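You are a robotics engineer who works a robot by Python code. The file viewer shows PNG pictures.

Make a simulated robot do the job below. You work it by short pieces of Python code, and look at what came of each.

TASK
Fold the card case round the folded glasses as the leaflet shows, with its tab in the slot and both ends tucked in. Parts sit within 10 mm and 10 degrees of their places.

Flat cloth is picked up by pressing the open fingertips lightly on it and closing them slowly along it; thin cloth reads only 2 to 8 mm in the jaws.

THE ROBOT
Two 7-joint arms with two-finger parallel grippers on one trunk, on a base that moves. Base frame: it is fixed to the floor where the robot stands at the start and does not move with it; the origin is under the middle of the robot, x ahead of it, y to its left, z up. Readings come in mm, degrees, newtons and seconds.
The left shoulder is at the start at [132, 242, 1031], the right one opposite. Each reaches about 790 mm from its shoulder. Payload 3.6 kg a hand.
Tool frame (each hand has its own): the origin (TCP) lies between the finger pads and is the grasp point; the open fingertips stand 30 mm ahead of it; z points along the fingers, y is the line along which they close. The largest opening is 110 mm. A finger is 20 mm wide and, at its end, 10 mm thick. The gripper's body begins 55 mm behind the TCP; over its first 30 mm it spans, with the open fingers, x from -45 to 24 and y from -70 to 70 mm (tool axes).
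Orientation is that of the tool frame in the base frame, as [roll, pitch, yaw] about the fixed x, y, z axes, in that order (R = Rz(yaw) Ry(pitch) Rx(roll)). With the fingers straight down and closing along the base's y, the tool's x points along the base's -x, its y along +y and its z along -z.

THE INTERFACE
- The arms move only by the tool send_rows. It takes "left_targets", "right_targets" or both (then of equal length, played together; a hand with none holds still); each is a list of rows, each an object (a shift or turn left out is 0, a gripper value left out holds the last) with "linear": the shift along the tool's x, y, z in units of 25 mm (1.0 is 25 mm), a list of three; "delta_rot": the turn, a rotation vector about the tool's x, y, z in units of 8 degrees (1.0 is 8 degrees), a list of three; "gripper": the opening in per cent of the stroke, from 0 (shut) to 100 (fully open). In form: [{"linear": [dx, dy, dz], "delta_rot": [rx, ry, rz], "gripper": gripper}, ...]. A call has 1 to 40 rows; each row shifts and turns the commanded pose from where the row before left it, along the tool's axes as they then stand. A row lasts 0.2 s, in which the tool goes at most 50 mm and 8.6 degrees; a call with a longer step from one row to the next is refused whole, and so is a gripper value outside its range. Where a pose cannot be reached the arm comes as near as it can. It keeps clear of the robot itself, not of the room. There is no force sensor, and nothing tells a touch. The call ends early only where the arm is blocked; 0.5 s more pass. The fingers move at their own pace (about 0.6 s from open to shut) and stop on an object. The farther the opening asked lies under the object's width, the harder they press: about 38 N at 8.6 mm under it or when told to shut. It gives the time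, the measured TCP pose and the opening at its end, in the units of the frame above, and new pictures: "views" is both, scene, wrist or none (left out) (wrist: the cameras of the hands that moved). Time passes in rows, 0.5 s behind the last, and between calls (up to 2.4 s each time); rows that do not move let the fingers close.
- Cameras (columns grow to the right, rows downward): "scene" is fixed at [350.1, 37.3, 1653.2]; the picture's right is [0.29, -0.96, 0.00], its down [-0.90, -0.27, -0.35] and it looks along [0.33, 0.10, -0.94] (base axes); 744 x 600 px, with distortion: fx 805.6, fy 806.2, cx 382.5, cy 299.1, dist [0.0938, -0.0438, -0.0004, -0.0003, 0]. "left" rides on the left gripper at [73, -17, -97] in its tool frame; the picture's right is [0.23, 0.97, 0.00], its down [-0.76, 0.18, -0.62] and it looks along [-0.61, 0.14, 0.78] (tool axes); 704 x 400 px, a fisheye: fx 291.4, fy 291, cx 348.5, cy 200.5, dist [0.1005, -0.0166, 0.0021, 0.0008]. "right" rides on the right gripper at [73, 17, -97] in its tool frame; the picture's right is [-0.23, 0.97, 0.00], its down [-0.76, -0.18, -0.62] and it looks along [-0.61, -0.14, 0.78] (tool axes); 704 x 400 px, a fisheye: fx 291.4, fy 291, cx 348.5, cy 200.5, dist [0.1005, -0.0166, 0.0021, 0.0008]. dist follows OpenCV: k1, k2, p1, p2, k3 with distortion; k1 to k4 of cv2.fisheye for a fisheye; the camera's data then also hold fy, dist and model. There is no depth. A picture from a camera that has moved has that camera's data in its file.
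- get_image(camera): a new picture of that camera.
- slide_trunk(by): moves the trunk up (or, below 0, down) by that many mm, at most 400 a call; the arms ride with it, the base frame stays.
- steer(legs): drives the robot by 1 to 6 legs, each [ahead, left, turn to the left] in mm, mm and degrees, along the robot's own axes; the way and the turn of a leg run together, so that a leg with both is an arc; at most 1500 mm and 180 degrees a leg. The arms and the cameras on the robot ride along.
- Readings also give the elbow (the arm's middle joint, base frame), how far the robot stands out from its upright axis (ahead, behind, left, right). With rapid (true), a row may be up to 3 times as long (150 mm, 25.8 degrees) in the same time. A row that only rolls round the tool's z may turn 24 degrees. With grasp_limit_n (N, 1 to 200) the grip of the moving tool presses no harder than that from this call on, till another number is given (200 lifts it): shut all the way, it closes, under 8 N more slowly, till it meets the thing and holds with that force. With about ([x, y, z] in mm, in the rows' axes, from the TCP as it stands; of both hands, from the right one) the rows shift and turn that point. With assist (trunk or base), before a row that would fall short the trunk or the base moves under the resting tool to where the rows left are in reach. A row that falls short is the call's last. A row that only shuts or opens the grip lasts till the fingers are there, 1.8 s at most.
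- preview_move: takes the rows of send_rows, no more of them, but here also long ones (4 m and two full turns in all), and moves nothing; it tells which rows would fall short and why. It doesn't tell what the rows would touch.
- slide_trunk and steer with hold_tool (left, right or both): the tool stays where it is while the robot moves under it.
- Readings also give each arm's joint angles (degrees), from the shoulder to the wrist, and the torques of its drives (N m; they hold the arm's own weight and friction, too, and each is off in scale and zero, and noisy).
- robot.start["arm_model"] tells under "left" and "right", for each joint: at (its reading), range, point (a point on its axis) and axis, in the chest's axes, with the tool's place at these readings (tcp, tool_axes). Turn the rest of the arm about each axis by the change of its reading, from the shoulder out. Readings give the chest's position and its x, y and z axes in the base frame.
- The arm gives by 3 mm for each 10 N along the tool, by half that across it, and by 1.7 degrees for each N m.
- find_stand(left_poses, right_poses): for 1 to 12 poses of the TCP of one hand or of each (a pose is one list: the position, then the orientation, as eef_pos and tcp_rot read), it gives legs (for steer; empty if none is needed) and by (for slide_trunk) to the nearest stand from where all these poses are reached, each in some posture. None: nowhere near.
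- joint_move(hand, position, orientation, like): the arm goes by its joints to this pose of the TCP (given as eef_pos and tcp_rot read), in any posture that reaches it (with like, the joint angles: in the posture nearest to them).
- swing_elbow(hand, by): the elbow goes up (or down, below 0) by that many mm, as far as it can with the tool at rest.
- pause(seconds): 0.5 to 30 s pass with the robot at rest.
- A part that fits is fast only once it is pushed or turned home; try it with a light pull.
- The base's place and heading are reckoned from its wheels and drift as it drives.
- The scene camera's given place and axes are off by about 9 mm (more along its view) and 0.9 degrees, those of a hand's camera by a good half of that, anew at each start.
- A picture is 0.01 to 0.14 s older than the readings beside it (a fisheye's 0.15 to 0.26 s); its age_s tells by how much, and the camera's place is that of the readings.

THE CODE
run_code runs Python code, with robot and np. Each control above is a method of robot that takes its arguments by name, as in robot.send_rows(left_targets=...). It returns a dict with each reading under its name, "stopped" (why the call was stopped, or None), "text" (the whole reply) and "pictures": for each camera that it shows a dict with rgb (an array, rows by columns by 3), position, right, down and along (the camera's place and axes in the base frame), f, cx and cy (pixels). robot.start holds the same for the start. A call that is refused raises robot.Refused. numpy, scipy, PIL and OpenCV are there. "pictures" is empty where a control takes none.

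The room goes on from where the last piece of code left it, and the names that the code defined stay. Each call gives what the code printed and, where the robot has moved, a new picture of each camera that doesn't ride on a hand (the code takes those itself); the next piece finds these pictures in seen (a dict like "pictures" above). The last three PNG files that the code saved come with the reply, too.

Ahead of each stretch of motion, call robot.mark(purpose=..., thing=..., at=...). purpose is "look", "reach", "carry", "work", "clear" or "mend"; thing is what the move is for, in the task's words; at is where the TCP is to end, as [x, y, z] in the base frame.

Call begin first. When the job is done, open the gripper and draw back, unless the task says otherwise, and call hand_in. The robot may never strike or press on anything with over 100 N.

Request:
begin()

```text
The code runs in /workdir/runs/start0.
t: 0.0
left_eef_pos: [398.3, 233.2, 1014.9]
left_tcp_rot: [180.0, 0.0, -179.8]
left_gripper_width: 110.0
left_joint angles: [150.0, 58.1, -100.0, 127.4, 163.9, -120.0, 110.5]
left_joint torques: [9.0, -4.73, 4.81, -2.83, 0.06, 0.08, 0.07]
left_elbow: [276.1, 492.3, 1153.9]
right_eef_pos: [465.8, -98.2, 1030.7]
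right_tcp_rot: [180.0, 0.0, -180.0]
right_gripper_width: 109.9
right_joint angles: [143.7, 29.3, -96.7, 105.5, -94.6, 113.2, -142.1]
right_joint torques: [13.05, -0.94, 3.9, -3.86, 0.18, 0.02, -0.13]
right_elbow: [367.3, -369.3, 1193.9]
trunk travel left (down, up): [-150.0, 613.0]
robot x, y, heading: [1.2, -1.6, 0.3]
stands out: [523.0, 272.0, 557.0, 430.0]
chest position: [113.4, 0.3, 1036.5]
chest axes: [[0.9497, 0.0, -0.3132], [0.0, 1.0, -0.0001], [0.3132, 0.0001, 0.9497]]
at 0 s; pictures: scene
```

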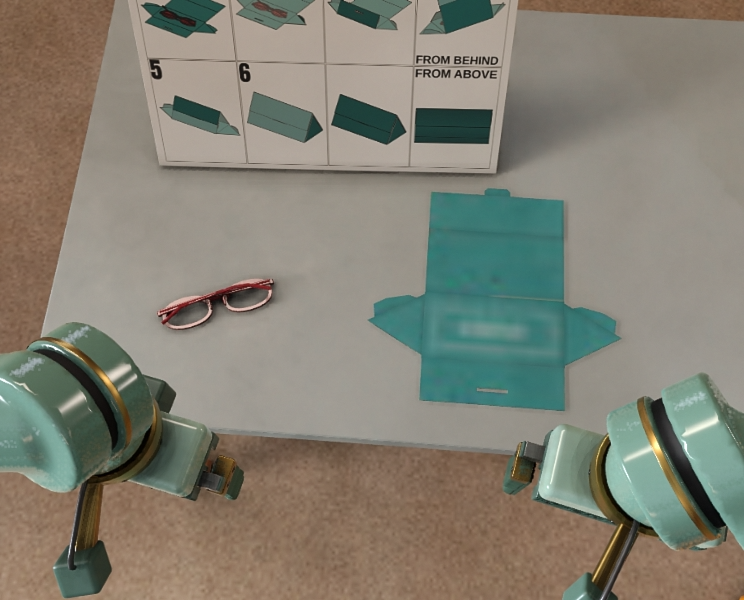

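```python
from PIL import Image
import cv2
print({k:v for k,v in robot.start.items() if k not in('pictures','text')})
for c in ['scene','left','right']:
    r=robot.get_image(camera=c)
    p=r['pictures'][c]
    print(c,{k:v for k,v in p.items() if k!='rgb'})
    im=Image.fromarray(p['rgb'])
    im.resize((im.width*2,im.height*2),Image.LANCZOS).save(c+'.png')
    globals()['p0_'+c]=p
```

```text
{'stopped': None, 't': 0.0, 'left_eef_pos': [398.3, 233.2, 1014.9], 'left_tcp_rot': [180.0, 0.0, -179.8], 'left_gripper_width': 110.0, 'left_joint angles': [150.0, 58.1, -100.0, 127.4, 163.9, -120.0, 110.5], 'left_joint torques': [9.0, -4.73, 4.81, -2.83, 0.06, 0.08, 0.07], 'left_elbow': [276.1, 492.3, 1153.9], 'right_eef_pos': [465.8, -98.2, 1030.7], 'right_tcp_rot': [180.0, 0.0, -180.0], 'right_gripper_width': 109.9, 'right_joint angles': [143.7, 29.3, -96.7, 105.5, -94.6, 113.2, -142.1], 'right_joint torques': [13.05, -0.94, 3.9, -3.86, 0.18, 0.02, -0.13], 'right_elbow': [367.3, -369.3, 1193.9], 'trunk travel left (down, up)': [-150.0, 613.0], 'robot x, y, heading': [1.2, -1.6, 0.3], 'stands out': [523.0, 272.0, 557.0, 430.0], 'chest position': [113.4, 0.3, 1036.5], 'chest axes': [[0.9497, 0.0, -0.3132], [0.0, 1.0, -0.0001], [0.3132, 0.0001, 0.9497]], 'arm_model': {'left': {'at': [150.04, 58.05, -99.99, 127.37, 163.86, -120.01, 110.52], 'range': [[-66.0, 170.0], [-23.0, 147.0], [-147.0, 147.0], [2.0, 144.0], [-164.0, 164.0], [-164.0, 164.0], [-172.0, 172.0]], 'point': [[19.2, 173.6, 0.1], [19.2, 241.6, 0.1], [43.9, 321.0, 43.1], [118.1, 491.2, 161.8], [161.1, 416.0, 204.8], [218.0, 234.0, 249.5], [235.3, 234.0, 197.3]], 'axis': [[0.0, -1.0, -0.0001], [-0.8667, -0.0001, 0.4988], [-0.2639, -0.8485, -0.4587], [0.7801, 0.0919, -0.6188], [-0.2906, 0.9292, -0.2284], [-0.9276, 0.3022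, 0.2196], [-0.3142, 0.0007, 0.9494]], 'slides': [False, False, False, False, False, False, False], 'tcp': [277.7, 233.9, 69.1], 'tool_axes': [[-0.9494, -0.002, -0.3142], [-0.0017, 1.0, -0.0013], [0.3142, -0.0007, -0.9494]]}, 'right': {'at': [143.7, 29.27, -96.68, 105.46, -94.61, 113.24, -142.11], 'range': [[-66.0, 170.0], [-23.0, 147.0], [-147.0, 147.0], [2.0, 144.0], [-164.0, 164.0], [-164.0, 164.0], [-172.0, 172.0]], 'point': [[19.3, -173.8, 0.1], [19.3, -241.8, 0.1], [67.6, -287.6, 65.9], [191.4, -369.1, 228.9], [230.0, -287.1, 262.6], [275.0, -98.1, 286.8], [292.2, -98.1, 234.6]], 'axis': [[0.0, -1.0, -0.0001], [0.8063, 0.0001, -0.5915], [0.516, -0.489, 0.7033], [-0.7671, 0.1015, 0.6334], [0.2297, 0.9654, 0.1236], [-0.3487, 0.6832, -0.6416], [0.3128, -0.0002, -0.9498]], 'slides': [False, False, False, False, False, False, False], 'tcp': [334.4, -98.1, 106.3], 'tool_axes': [[-0.9498, -0.0001, -0.3128], [-0.0001, 1.0, -0.0002], [0.3128, -0.0002, -0.9498]]}}}
scene {'position': array([ 350.1,   37.3, 1653.2]), 'right': array([ 0.292 , -0.9564,  0.    ]), 'down': array([-0.8969, -0.2739, -0.3471]), 'along': array([ 0.332 ,  0.1014, -0.9378]), 'f': 805.6, 'cx': 382.5, 'cy': 299.1, 'fy': 806.2, 'dist': array([ 0.0938, -0.0438, -0.0004, -0.0003,  0.    ]), 'model': 'radial', 'age_s': 0.046}
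left {'position': array([ 326.5,  217.5, 1113.4]), 'right': array([-2.281e-01,  9.737e-01, -2.000e-04]), 'down': array([0.7617, 0.1785, 0.6228]), 'along': array([ 0.6064,  0.1419, -0.7823]), 'f': 291.4, 'cx': 348.5, 'cy': 200.5, 'fy': 291.0, 'dist': array([ 0.1005, -0.0166,  0.0021,  0.0008]), 'model': 'fisheye', 'age_s': 0.196}
right {'position': array([ 392. ,  -82.3, 1131.3]), 'right': array([ 0.2273,  0.9738, -0.0014]), 'down': array([ 0.7627, -0.1772,  0.622 ]), 'along': array([ 0.6055, -0.1425, -0.783 ]), 'f': 291.4, 'cx': 348.5, 'cy': 200.5, 'fy': 291.0, 'dist': array([ 0.1005, -0.0166,  0.0021,  0.0008]), 'model': 'fisheye', 'age_s': 0.238}
at 0 s; pictures: scene.png, left.png, right.png
```

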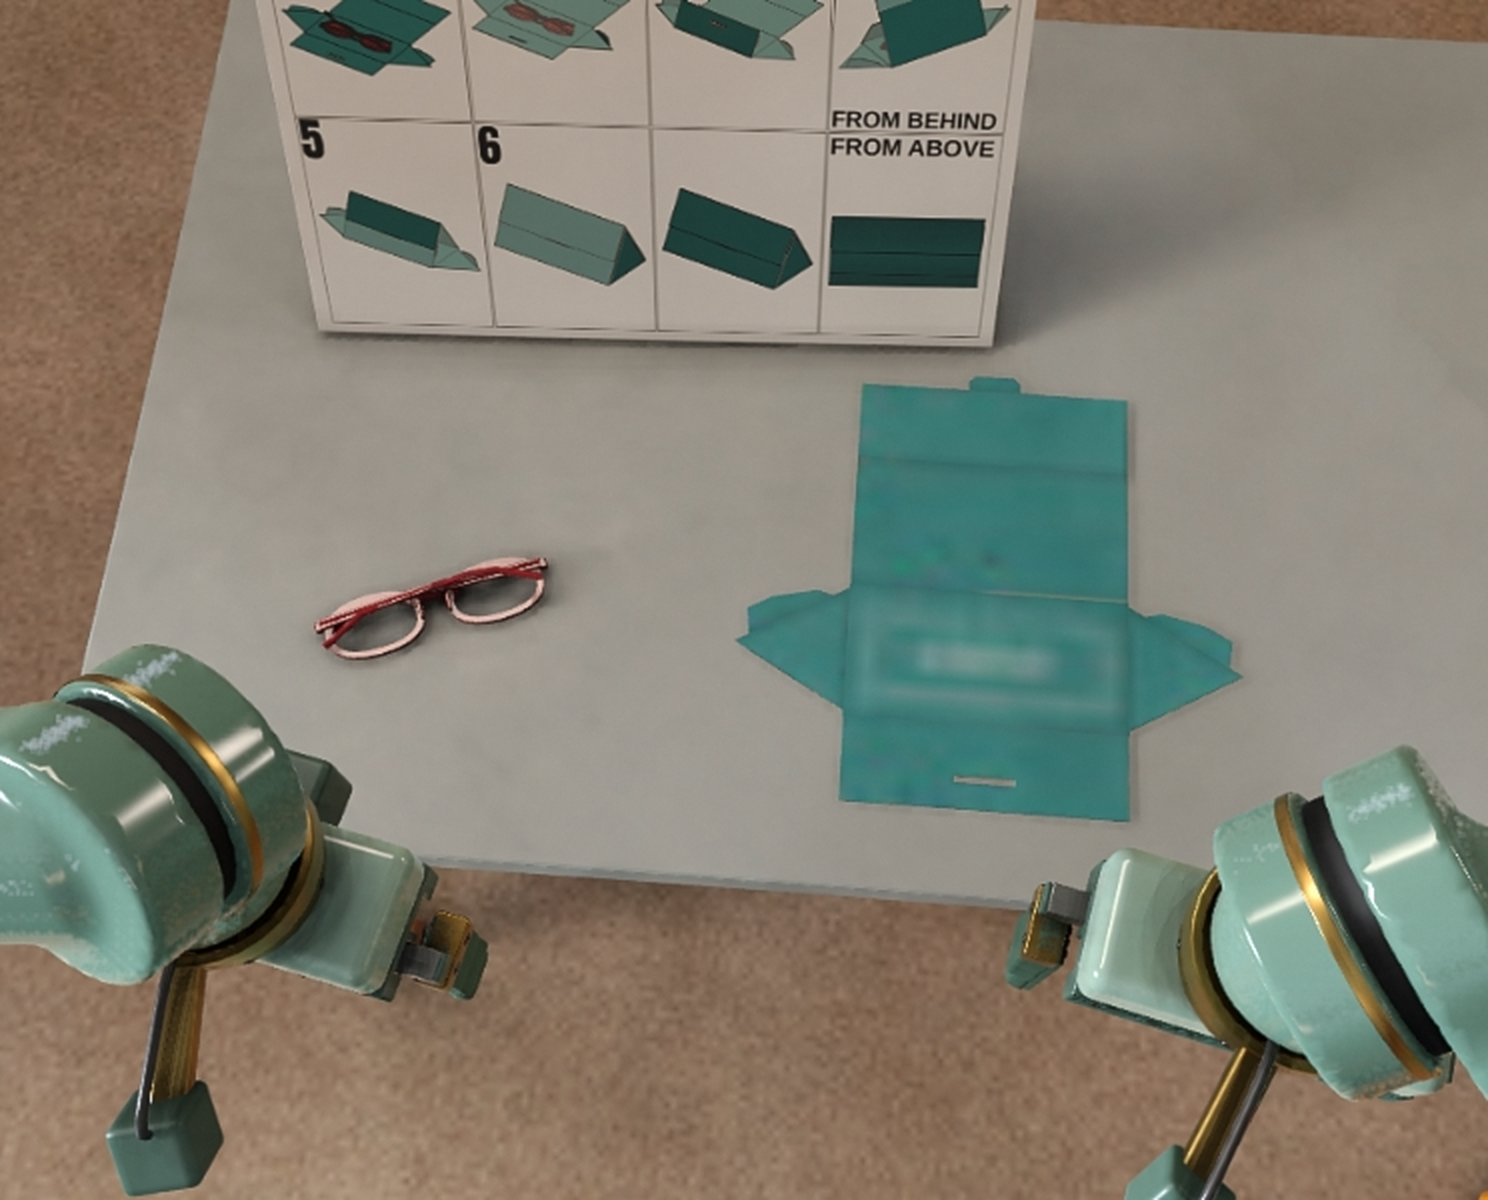

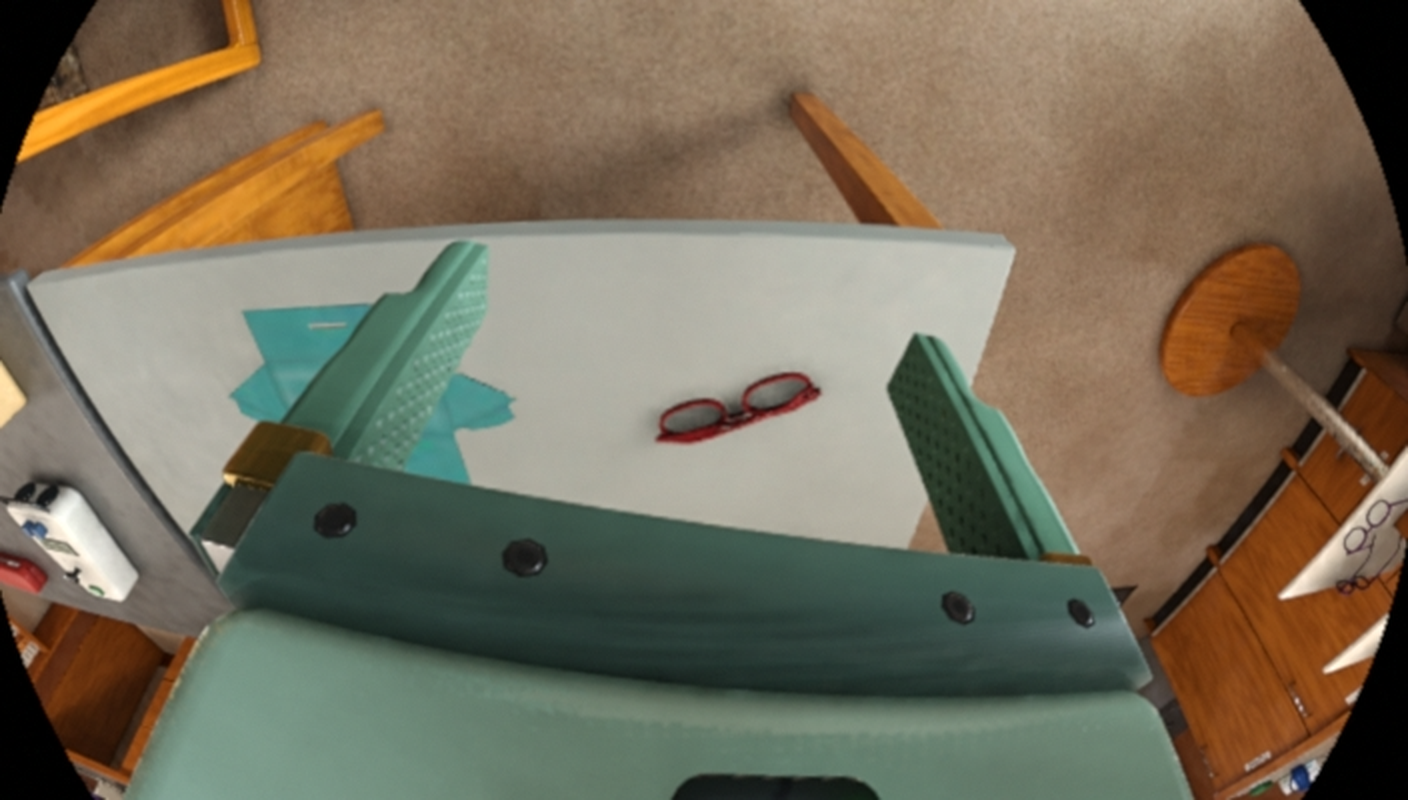

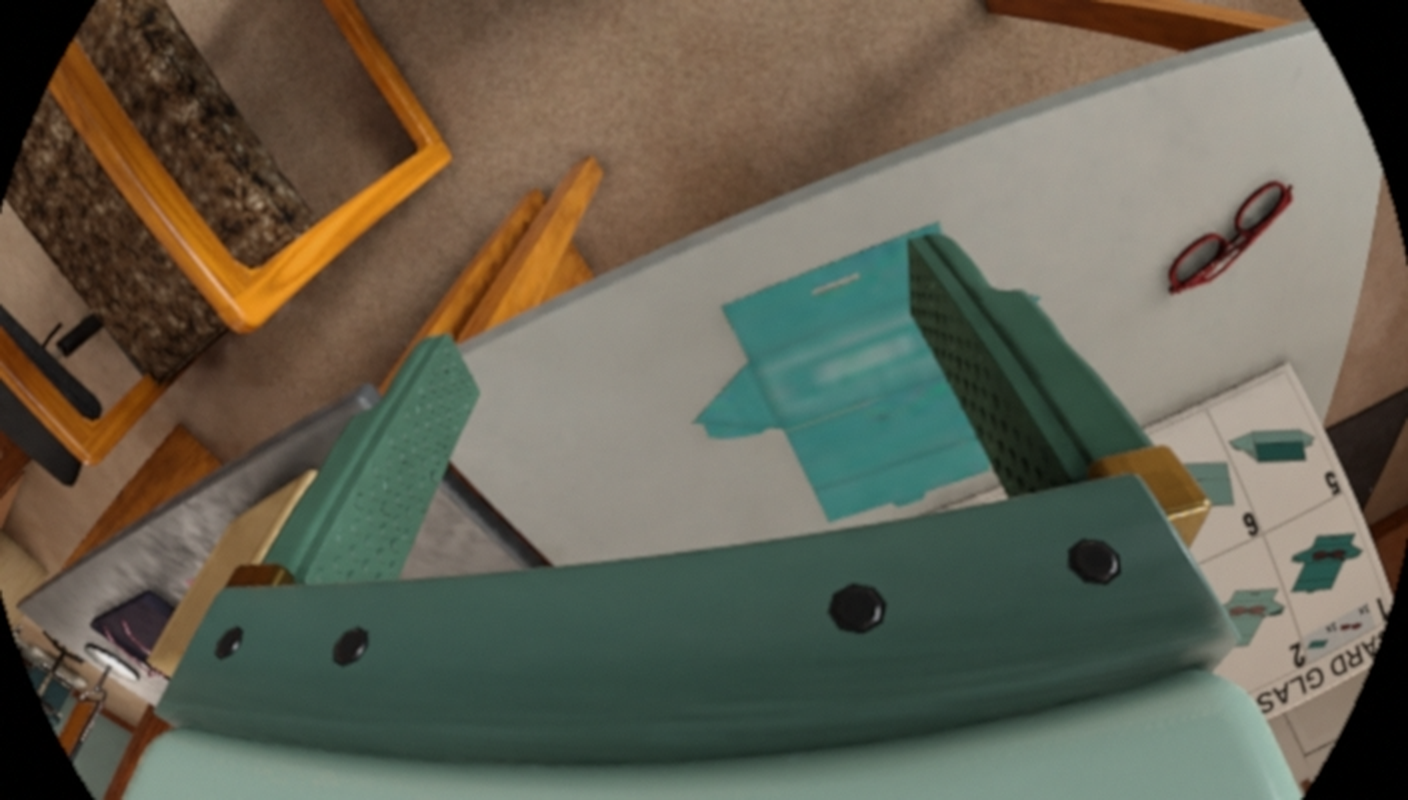

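```python
def avg(c,n=8):
    a=[robot.get_image(camera=c)['pictures'][c] for i in range(n)]
    p=dict(a[-1]); p['rgb']=np.mean([x['rgb'].astype(float) for x in a],0).round().astype(np.uint8)
    return p
def crop(p,box,s,name):
    im=Image.fromarray(p['rgb'] if isinstance(p,dict) else p).crop(box)
    im.resize((int(im.width*s),int(im.height*s)),Image.BICUBIC).save(name)
S0=avg('scene'); R0=avg('right'); L0=avg('left')
crop(S0,(130,0,330,175),6,'a.png')
crop(S0,(320,0,520,175),6,'b.png')
crop(S0,(360,175,630,420),5,'c.png')
```

```text
at 0 s; pictures: a.png, b.png, c.png
```

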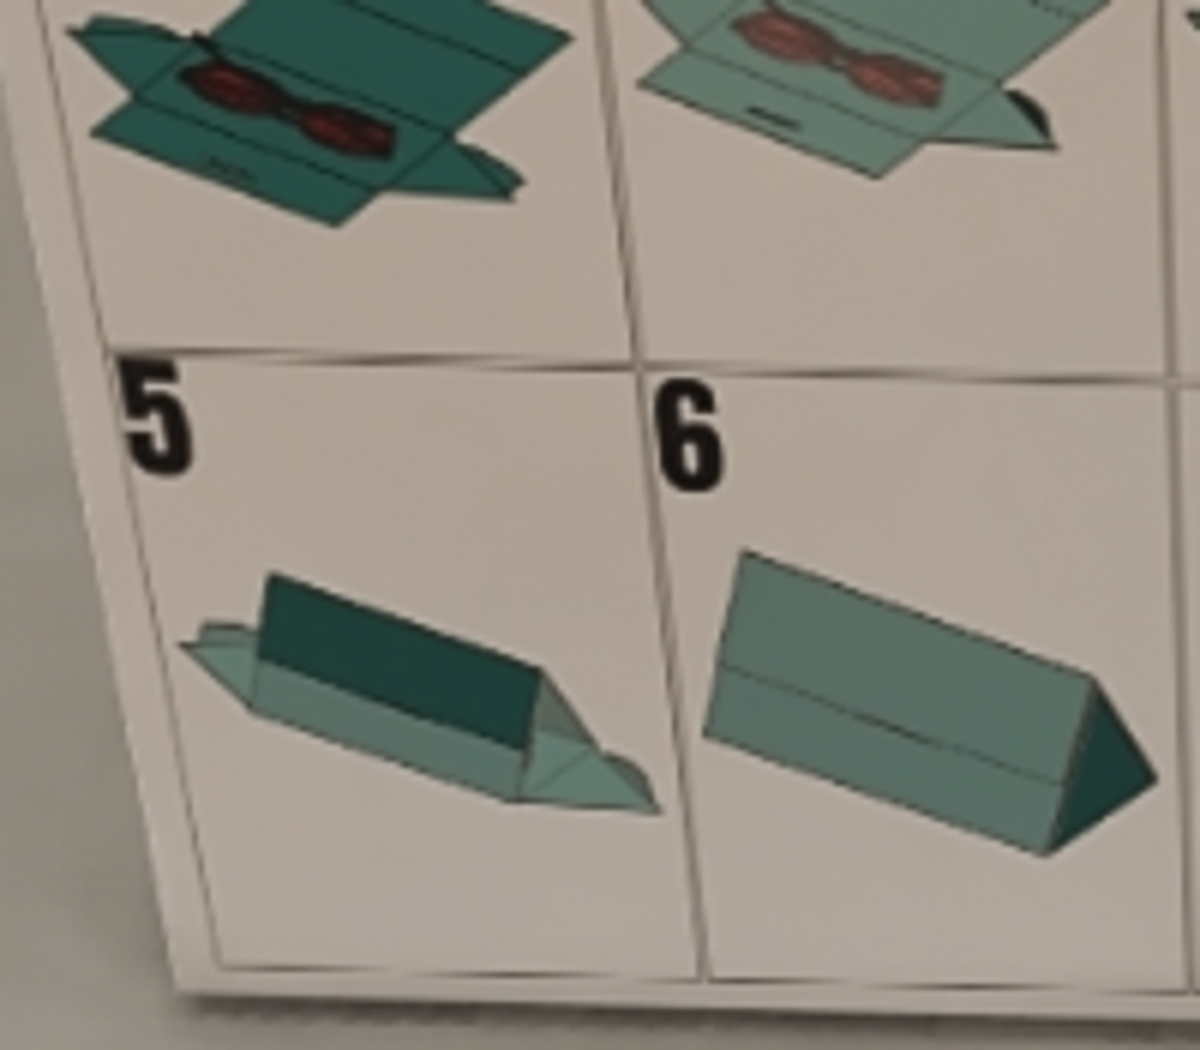

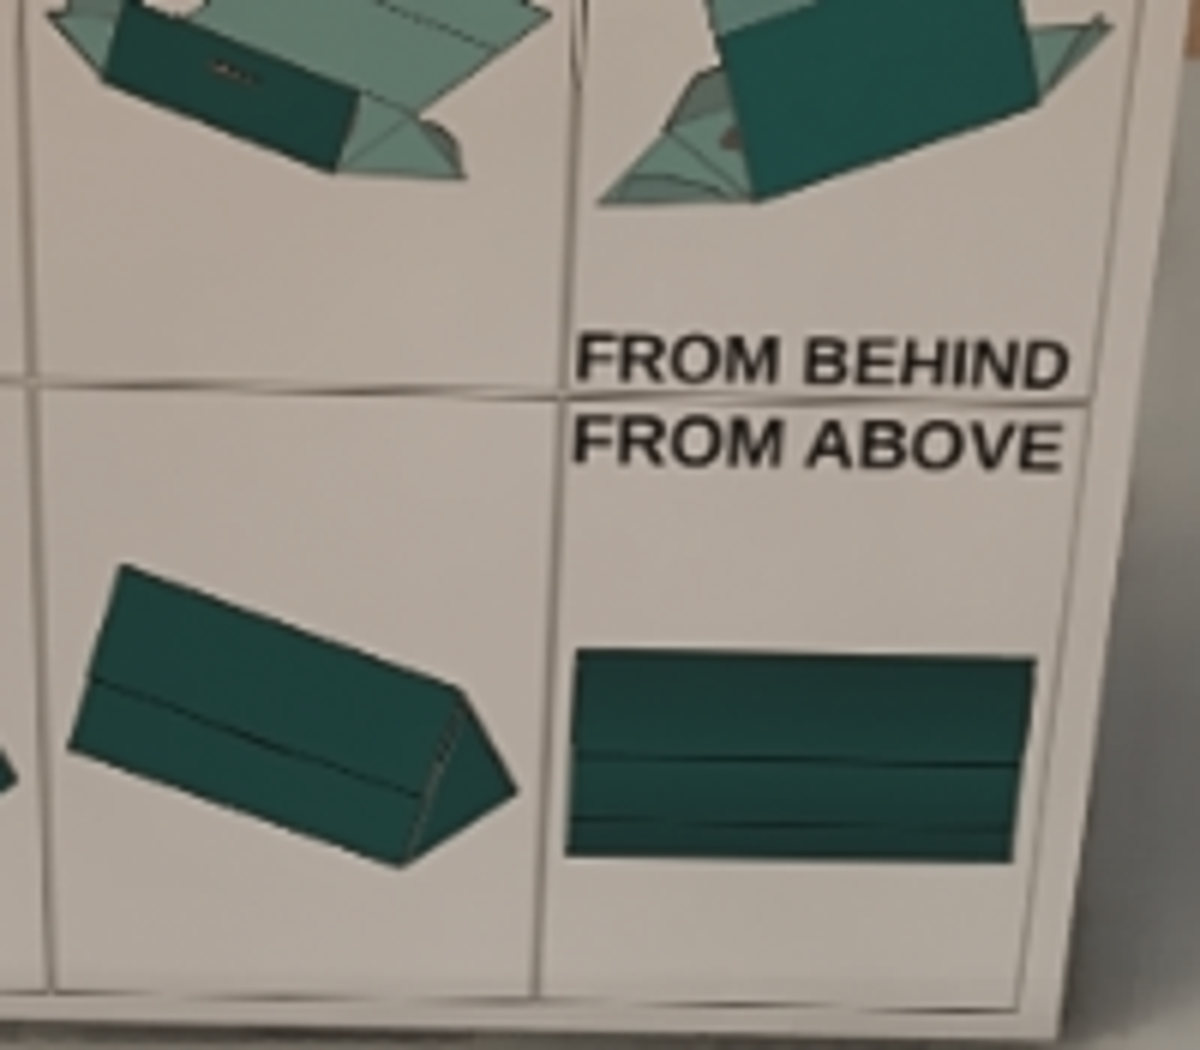

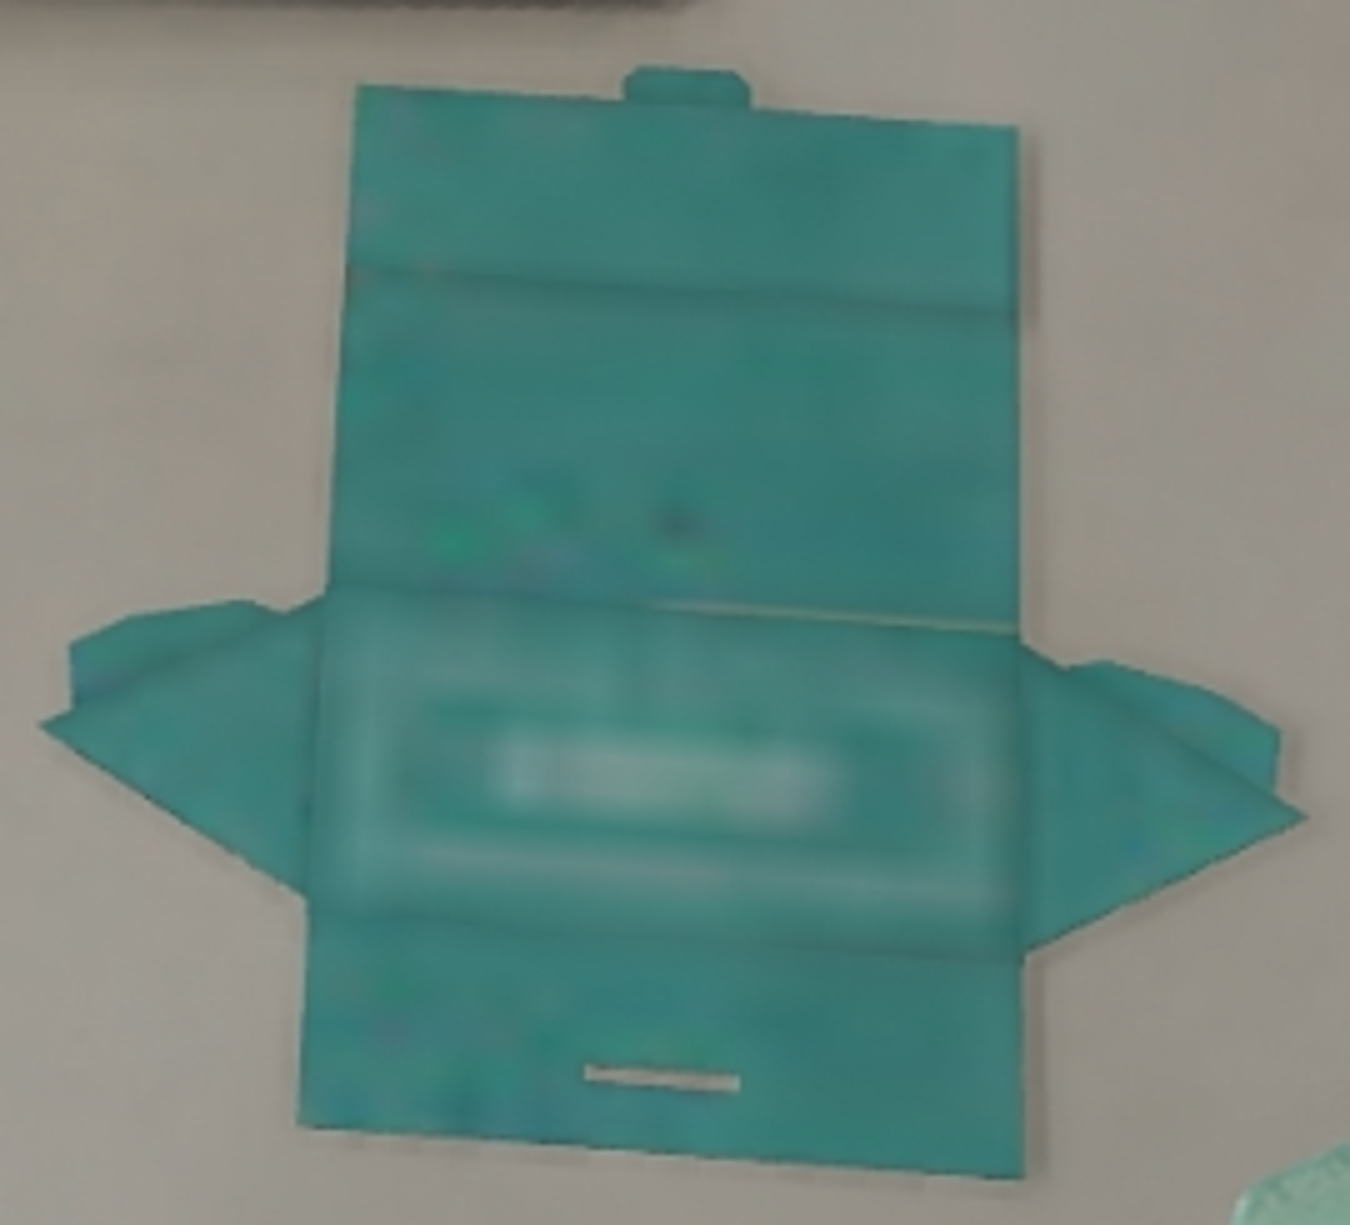

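```python
from scipy.spatial.transform import Rotation as Rot
from scipy.optimize import least_squares
def camR(p):
    M=np.array([p['right'],p['down'],p['along']],float).T
    U,_,Vt=np.linalg.svd(M); return U@Vt
def Kmat(p): return np.array([[p['f'],0,p['cx']],[0,p.get('fy',p['f']),p['cy']],[0,0,1.]])
def proj(p,X):
    X=np.atleast_2d(np.array(X,float)); c=(X-p['position'])@camR(p)
    d=np.array(p['dist'],float)
    if p['model']=='fisheye':
        r=np.hypot(c[:,0],c[:,1]); th=np.arctan2(r,c[:,2])
        td=th*(1+d[0]*th**2+d[1]*th**4+d[2]*th**6+d[3]*th**8)
        s=td/np.maximum(r,1e-9)
        return np.c_[p['cx']+p['f']*c[:,0]*s,p['cy']+p['fy']*c[:,1]*s]
    x=c[:,0]/c[:,2]; y=c[:,1]/c[:,2]; r2=x*x+y*y
    k=1+d[0]*r2+d[1]*r2**2+d[4]*r2**3
    xd=x*k+2*d[2]*x*y+d[3]*(r2+2*x*x); yd=y*k+d[2]*(r2+2*y*y)+2*d[3]*x*y
    return np.c_[p['cx']+p['f']*xd,p['cy']+p['fy']*yd]
def ray(p,uv):
    uv=np.atleast_2d(np.array(uv,float)); d=np.array(p['dist'],float)
    if p['model']=='fisheye':
        x=(uv[:,0]-p['cx'])/p['f']; y=(uv[:,1]-p['cy'])/p['fy']; td=np.hypot(x,y); th=td.copy()
        for i in range(20):
            f=th*(1+d[0]*th**2+d[1]*th**4+d[2]*th**6+d[3]*th**8)-td
            df=1+3*d[0]*th**2+5*d[1]*th**4+7*d[2]*th**6+9*d[3]*th**8
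            th-=f/df
        s=np.sin(th)/np.maximum(td,1e-9); c=np.c_[x*s,y*s,np.cos(th)]
    else:
        n=cv2.undistortPoints(uv.reshape(-1,1,2),Kmat(p),d).reshape(-1,2); c=np.c_[n,np.ones(len(n))]
        c/=np.linalg.norm(c,axis=1)[:,None]
    return c@camR(p).T
def onz(p,uv,z):
    r=ray(p,uv); t=(z-p['position'][2])/r[:,2]; return p['position']+r*t[:,None]
def tri(obs):
    A=np.zeros((3,3)); b=np.zeros(3)
    for p,uv in obs:
        r=ray(p,uv)[0]; M=np.eye(3)-np.outer(r,r); A+=M; b+=M@p['position']
    X=np.linalg.solve(A,b)
    return X,[np.round(proj(p,X)[0]-uv,1) for p,uv in obs]
crop(R0,(335,100,535,275),6,'a.png')
crop(L0,(105,140,275,250),7,'b.png')
crop(R0,(560,170,704,370),6,'c.png')
```

```text
at 0 s; pictures: a.png, b.png, c.png
```

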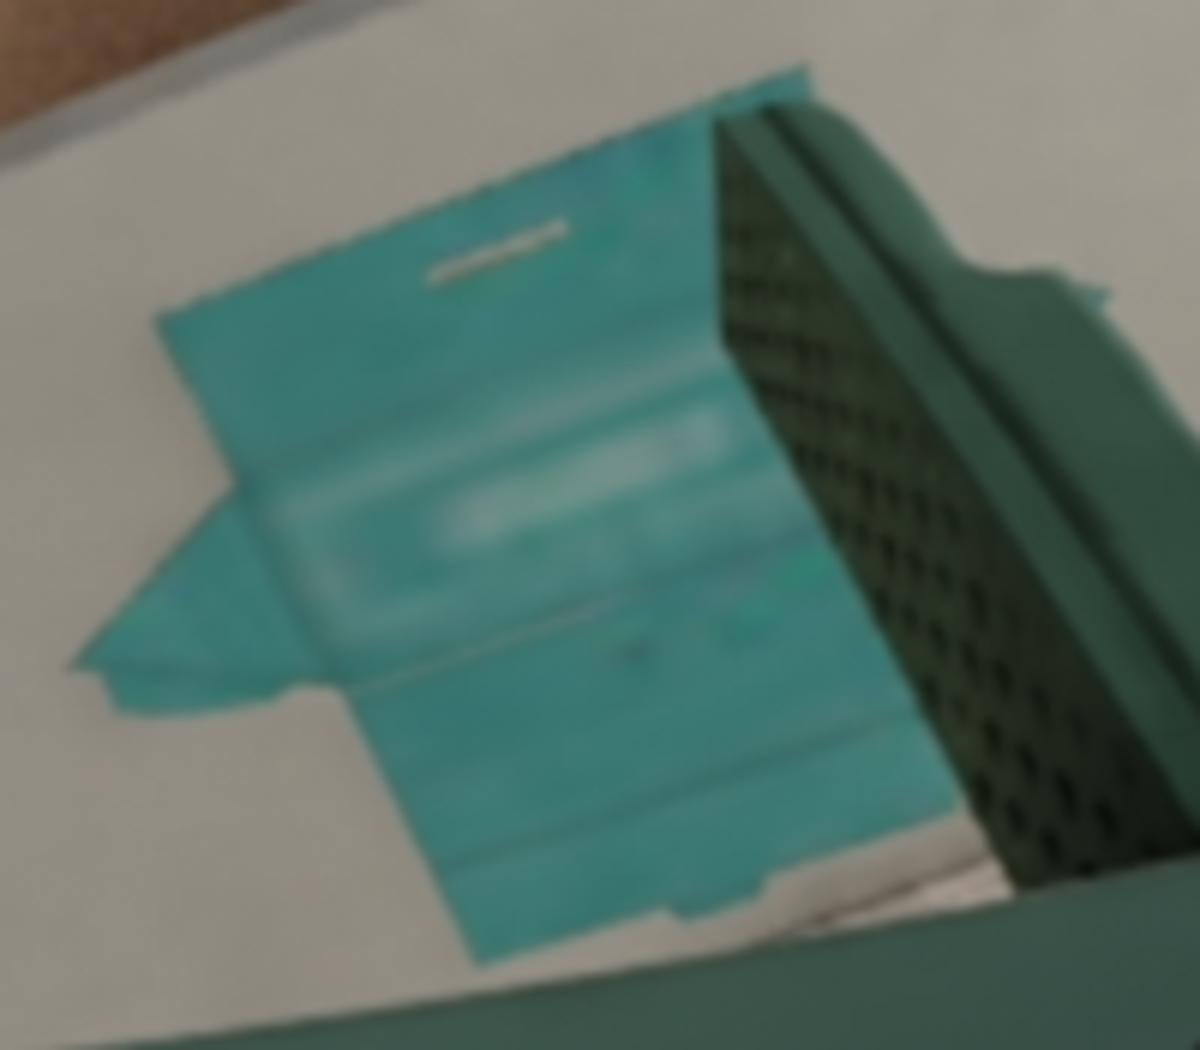

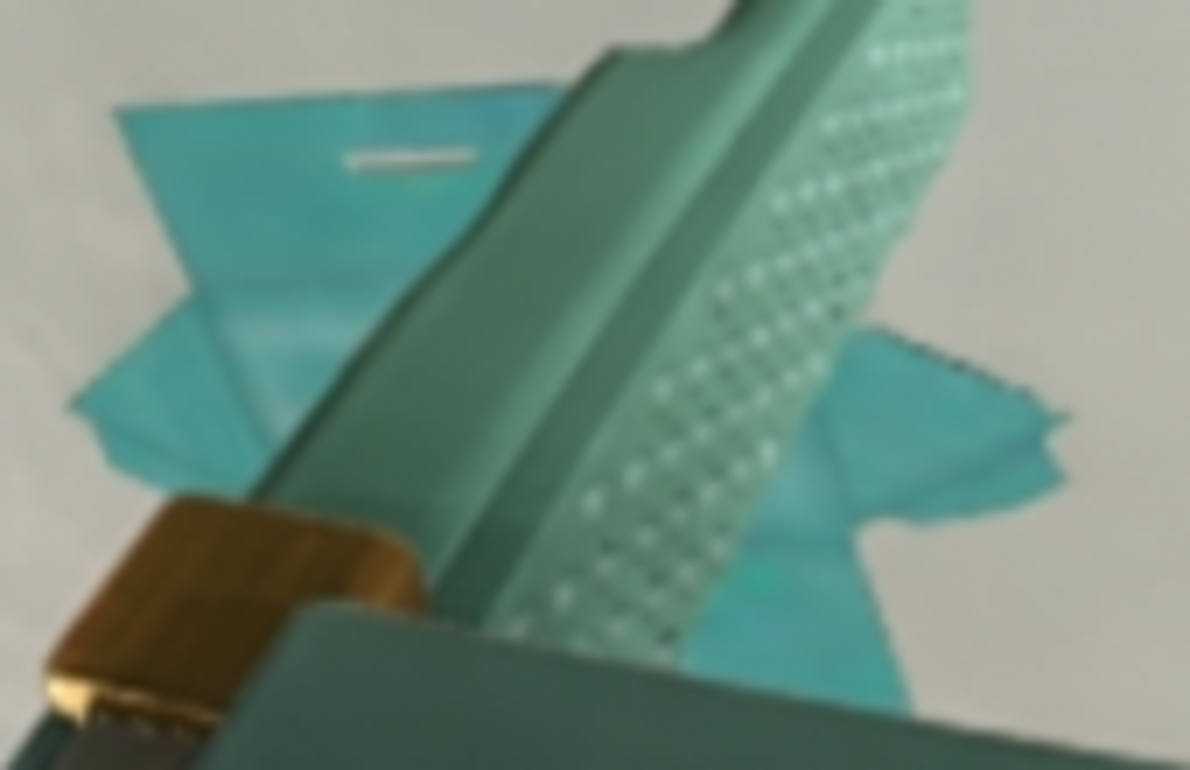

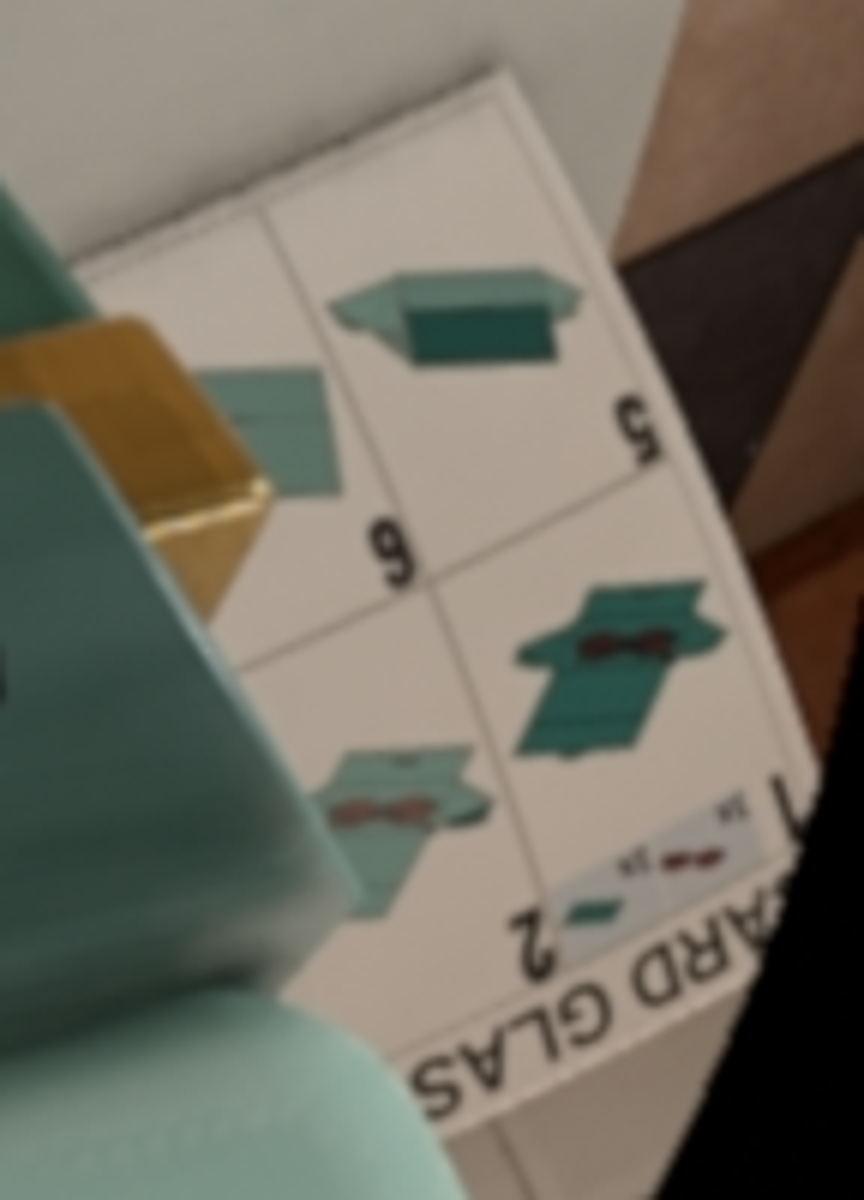

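```python
def cs(x,y): return np.array([360+x/5-.5,175+y/5-.5])
def cr(x,y): return np.array([335+x/6-.5,100+y/6-.5])
def cl(x,y): return np.array([105+x/7-.5,140+y/7-.5])
pts={
'FR':[(S0,cs(1024,1180)),(R0,cr(153,317)),(L0,cl(112,108))],
'FL':[(S0,cs(298,1127)),(R0,cr(806,63))],
'slotR':[(S0,cs(740,1084)),(R0,cr(428,279)),(L0,cl(345,162))],
'slotL':[(S0,cs(585,1073)),(R0,cr(568,226)),(L0,cl(477,156))],
'tipR':[(S0,cs(1310,817)),(R0,cr(65,667)),(L0,cl(66,407))],
'tipL':[(S0,cs(38,724)),(R0,cr(1113,292)),(L0,cl(1073,415))],
'lidR':[(S0,cs(1018,127)),(R0,cr(477,968))],
'baseFR':[(S0,cs(1024,955)),(R0,cr(236,480)),(L0,cl(192,292))],
'baseBR':[(S0,cs(1021,640)),(R0,cr(340,688))],
'baseBL':[(S0,cs(327,595)),(L0,cl(855,528))],
}
for k,o in pts.items():
    X,e=tri(o); print(k,X.round(1),e, tri(o[1:])[0].round(1) if len(o)==3 else '')
```

```text
FR [ 603.9 -108.4  744.5] [array([6., 1.]), array([ 4. , -1.2]), array([ 0.3, -0.2])] [ 609.1 -115.2  737.5]
FL [571.2  58.1 733.5] [array([ 1.9, -1.6]), array([ 0.8, -1.7])] 
slotR [606.4 -40.7 746.3] [array([5.2, 0.4]), array([ 3. , -1.4]), array([0.7, 0. ])] [610.1 -45.1 742. ]
slotL [599.1  -5.3 745.2] [array([ 4.5, -0. ]), array([ 2.4, -1.6]), array([0.7, 0.2])] [602.1  -8.6 741.9]
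tipR [ 709.  -154.7  744.2] [array([7. , 0.6]), array([ 4.4, -2.2]), array([-0.4,  0.2])] [ 721.5 -165.9  732.1]
tipL [642.6 140.8 747.8] [array([ 4. , -0.3]), array([ 1.2, -2.3]), array([1.2, 1.3])] [644.6 138.6 746.3]
lidR [861.  -49.3 755.3] [array([ 6.9, -0.2]), array([ 3.7, -1.8])] 
baseFR [656.1 -96.9 745.3] [array([5.9, 0.4]), array([ 3.7, -1.5]), array([ 0.1, -0.2])] [ 663.  -103.5  738. ]
baseBR [731.1 -79.3 749.4] [array([ 6.2, -0.1]), array([ 3.6, -1.9])] 
baseBL [690.1  86.4 749.6] [array([1.3, 1.7]), array([1., 1.])]
at 0 s; pictures: none, as the robot has not moved
```

```python
crop(S0,(145,260,290,345),9,'a.png')
crop(L0,(315,170,425,235),11,'b.png')
crop(S0,(135,0,315,45),9,'c.png')
print(onz(S0,[[157,318],[274,281],[216,300]],755).round(1))
print(onz(S0,[[215,429],[510,452],[160,166],[498,173]],745).round(1))
```

```text
[[568.4 379.9 755. ]
 [652.2 265.3 755. ]
 [609.4 322.5 755. ]]
[[467.1 270.5 745. ]
 [539.  -54.  745. ]
 [761.1 457.7 745. ]
 [877.7  45.  745. ]]
at 0 s; pictures: a.png, b.png, c.png
```

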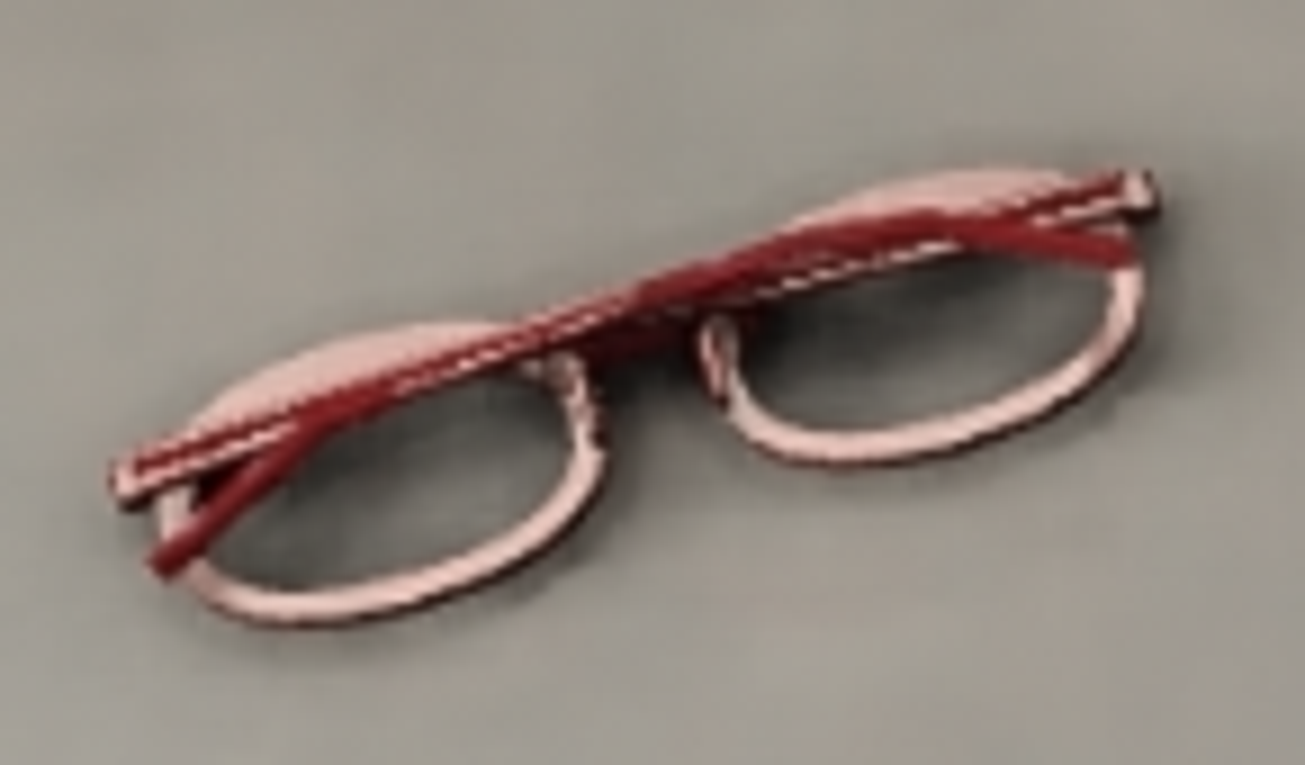

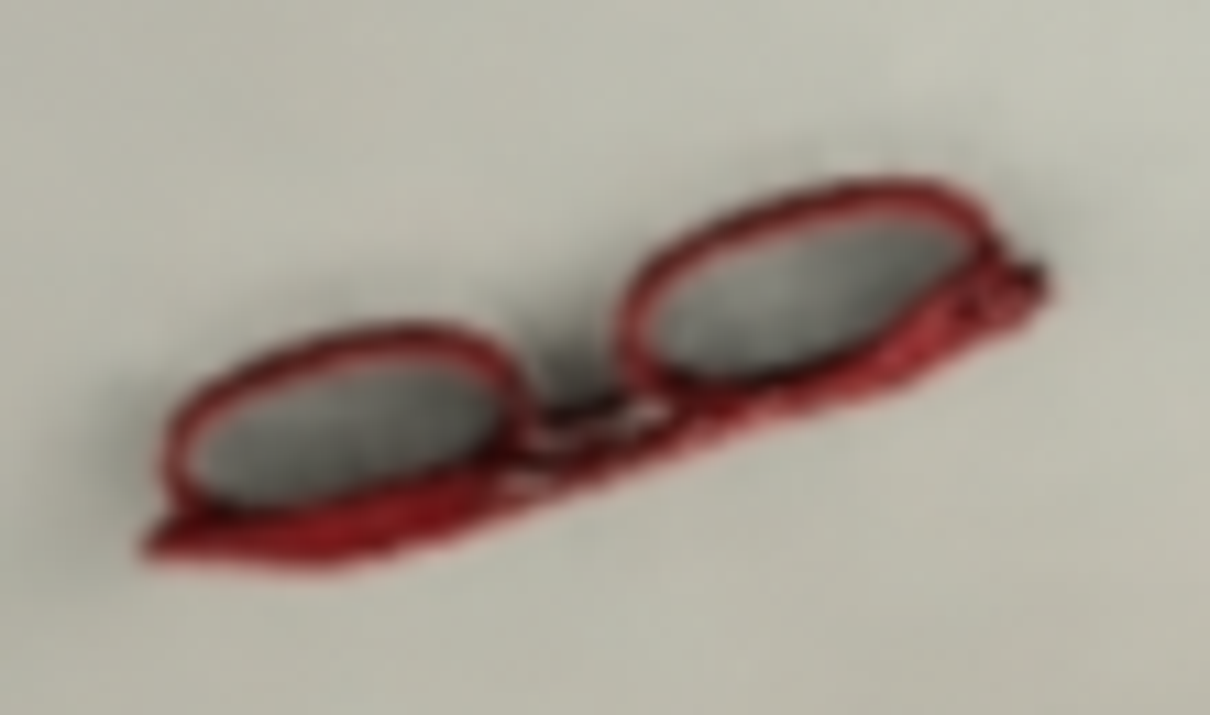

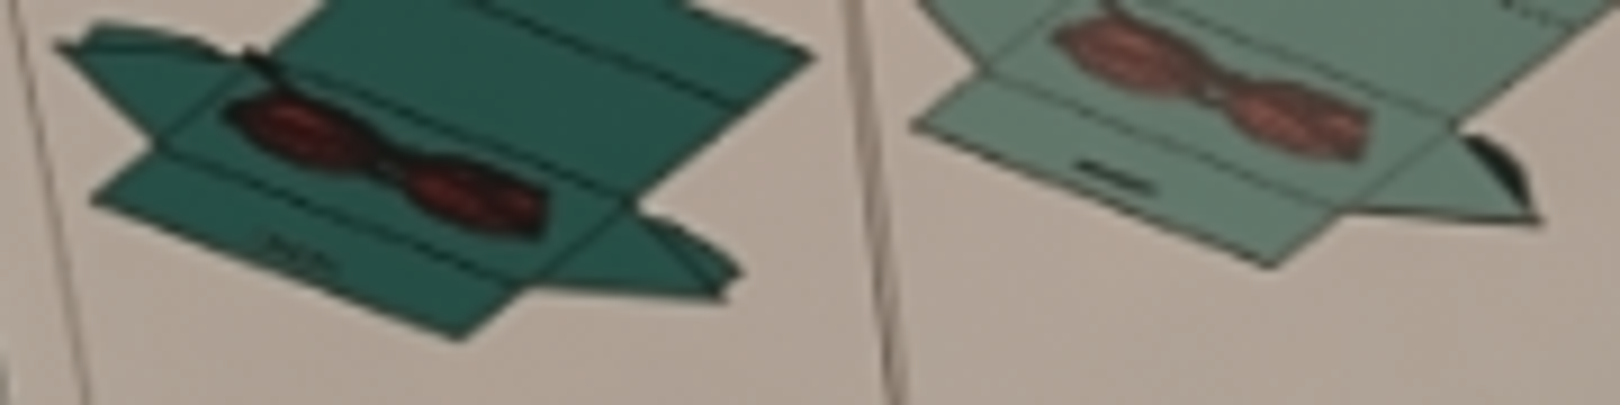

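```python
print('left leg',onz(L0,[[400,48]],0).round())
print('right legs',onz(R0,[[296,80],[268,97]],0).round(), onz(L0,[[190,58],[160,62]],0).round())
print('chair',onz(R0,[[224,78],[122,165]],0).round(),tri([(R0,np.array([224,78])),(L0,np.array([129,30]))]))
print('table corners',onz(L0,[[507,125],[15,142]],745).round())
def cr2(x,y): return np.array([560+x/6-.5,170+y/6-.5])
def cs2(x,y): return np.array([130+x/6-.5,0+y/6-.5])
for a,b in [((175,990),(507,66)),((637,368),(428,582)),((108,352),(672,468)),((704,980),(258,202))]:
    print(tri([(S0,cs2(*a)),(R0,cr2(*b))]))
print(onz(S0,[cs(*q) for q in [(298,1127),(1024,1180),(306,910),(1024,960),(328,585),(1020,632),(348,265),(1018,312),(357,85),(1018,127),(625,102),(751,108),(640,66),(735,72),(585,1066),(585,1080),(740,1076),(740,1092),(38,724),(1310,817)]],745).round(1))
r=robot.find_stand(left_poses=[[610,322,775,180,0,180],[680,0,790,180,0,192],[820,80,790,180,0,192],[580,-20,790,180,0,192]],right_poses=[[700,-130,780,180,0,192],[830,-40,790,180,0,192],[580,-20,790,180,0,192]])
print(r)
```

```text
left leg [[456. 440.   0.]]
right legs [[ 640. -351.    0.]
 [ 676. -482.    0.]] [[ 641. -341.    0.]
 [ 671. -477.    0.]]
chair [[  548.  -629.     0.]
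 [  765. -1394.     0.]] (array([ 553.17479142, -642.34347836,  -28.61383723]), [array([0.1, 0.2]), array([-0.1, -0.3])])
table corners [[ 424.  475.  745.]
 [ 618. -397.  745.]]
(array([759.24521056, 450.70688815, 761.37044517]), [array([ 2.6, -2.4]), array([ 1. , -1.8])])
(array([852.8384538 , 359.01818164, 884.59554545]), [array([ 4.5, -2.8]), array([ 2.1, -2.4])])
(array([823.13819469, 451.18618602, 890.5406129 ]), [array([ 4.5, -3.4]), array([ 2. , -2.6])])
(array([792.91018768, 345.80386794, 763.98875083]), [array([ 3. , -2.3]), array([ 1.4, -1.9])])
[[ 5.660e+02  5.930e+01  7.450e+02]
 [ 6.029e+02 -1.017e+02  7.450e+02]
 [ 6.162e+02  7.180e+01  7.450e+02]
 [ 6.535e+02 -9.060e+01  7.450e+02]
 [ 6.960e+02  8.920e+01  7.450e+02]
 [ 7.326e+02 -7.220e+01  7.450e+02]
 [ 7.791e+02  1.078e+02  7.450e+02]
 [ 8.146e+02 -5.340e+01  7.450e+02]
 [ 8.278e+02  1.193e+02  7.450e+02]
 [ 8.642e+02 -4.210e+01  7.450e+02]
 [ 8.427e+02  5.350e+01  7.450e+02]
 [ 8.502e+02  2.280e+01  7.450e+02]
 [ 8.536e+02  5.240e+01  7.450e+02]
 [ 8.589e+02  2.920e+01  7.450e+02]
 [ 5.992e+02  1.000e-01  7.450e+02]
 [ 5.960e+02 -8.000e-01  7.450e+02]
 [ 6.074e+02 -3.450e+01  7.450e+02]
 [ 6.037e+02 -3.540e+01  7.450e+02]
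 [ 6.417e+02  1.455e+02  7.450e+02]
 [ 7.070e+02 -1.466e+02  7.450e+02]]
{'stopped': None, 'text': 'legs: [[225.0, -150.0, 0.0], [0.0, 0.0, 15.0]]\nby: -100.0', 'legs': [[225.0, -150.0, 0.0], [0.0, 0.0, 15.0]], 'by': -100.0, 'pictures': {}}
at 0 s; pictures: scene
```

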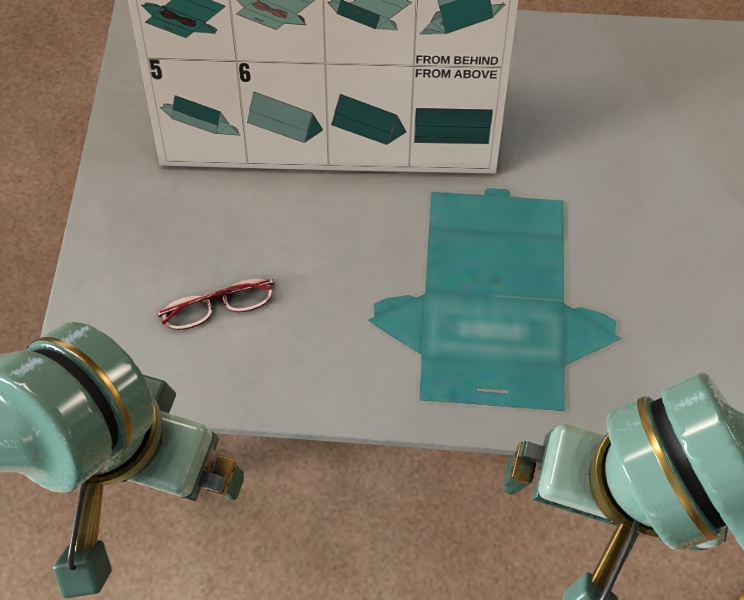

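```python
robot.mark(purpose='reach',thing='card case',at=[672,-101,1030])
r=robot.steer(legs=[[182,-126,12.2]])
print(r['text']); last=r
S1=avg('scene',4); R1=avg('right',4); L1=avg('left',4)
print({k:v for k,v in S1.items() if k!='rgb'})
crop(L1,(0,0,704,400),2,'a.png'); crop(R1,(0,0,704,400),2,'b.png')
```

```text
t: 3.2
left_eef_pos: [532.9, 210.4, 1014.0]
left_tcp_rot: [-179.9, 0.0, -166.9]
left_gripper_width: 110.0
left_joint angles: [150.0, 58.0, -100.0, 127.3, 163.8, -120.0, 110.5]
left_joint torques: [8.8, -4.38, 4.81, -2.56, 0.06, 0.12, 0.02]
left_elbow: [356.1, 433.9, 1154.5]
right_eef_pos: [670.1, -97.6, 1031.9]
right_tcp_rot: [-180.0, 0.0, -167.0]
right_gripper_width: 109.9
right_joint angles: [143.7, 29.3, -96.7, 105.4, -94.6, 113.2, -142.2]
right_joint torques: [12.77, -0.89, 3.94, -3.74, 0.14, 0.01, -0.11]
right_elbow: [636.9, -384.5, 1193.7]
trunk travel left (down, up): [-150.0, 613.0]
robot x, y, heading: [193.9, -104.9, 13.1]
stands out: [523.0, 281.0, 557.0, 430.0]
chest position: [305.1, -81.2, 1037.4]
chest axes: [[0.9255, 0.2133, -0.3131], [-0.2247, 0.9744, -0.0004], [0.305, 0.0707, 0.9497]]
{'position': array([ 350.1,   37.3, 1653.2]), 'right': array([ 0.292 , -0.9564,  0.    ]), 'down': array([-0.8969, -0.2739, -0.3471]), 'along': array([ 0.332 ,  0.1014, -0.9378]), 'f': 805.6, 'cx': 382.5, 'cy': 299.1, 'fy': 806.2, 'dist': array([ 0.0938, -0.0438, -0.0004, -0.0003,  0.    ]), 'model': 'radial', 'age_s': 0.1}
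at 3 s; pictures: scene, a.png, b.png
```

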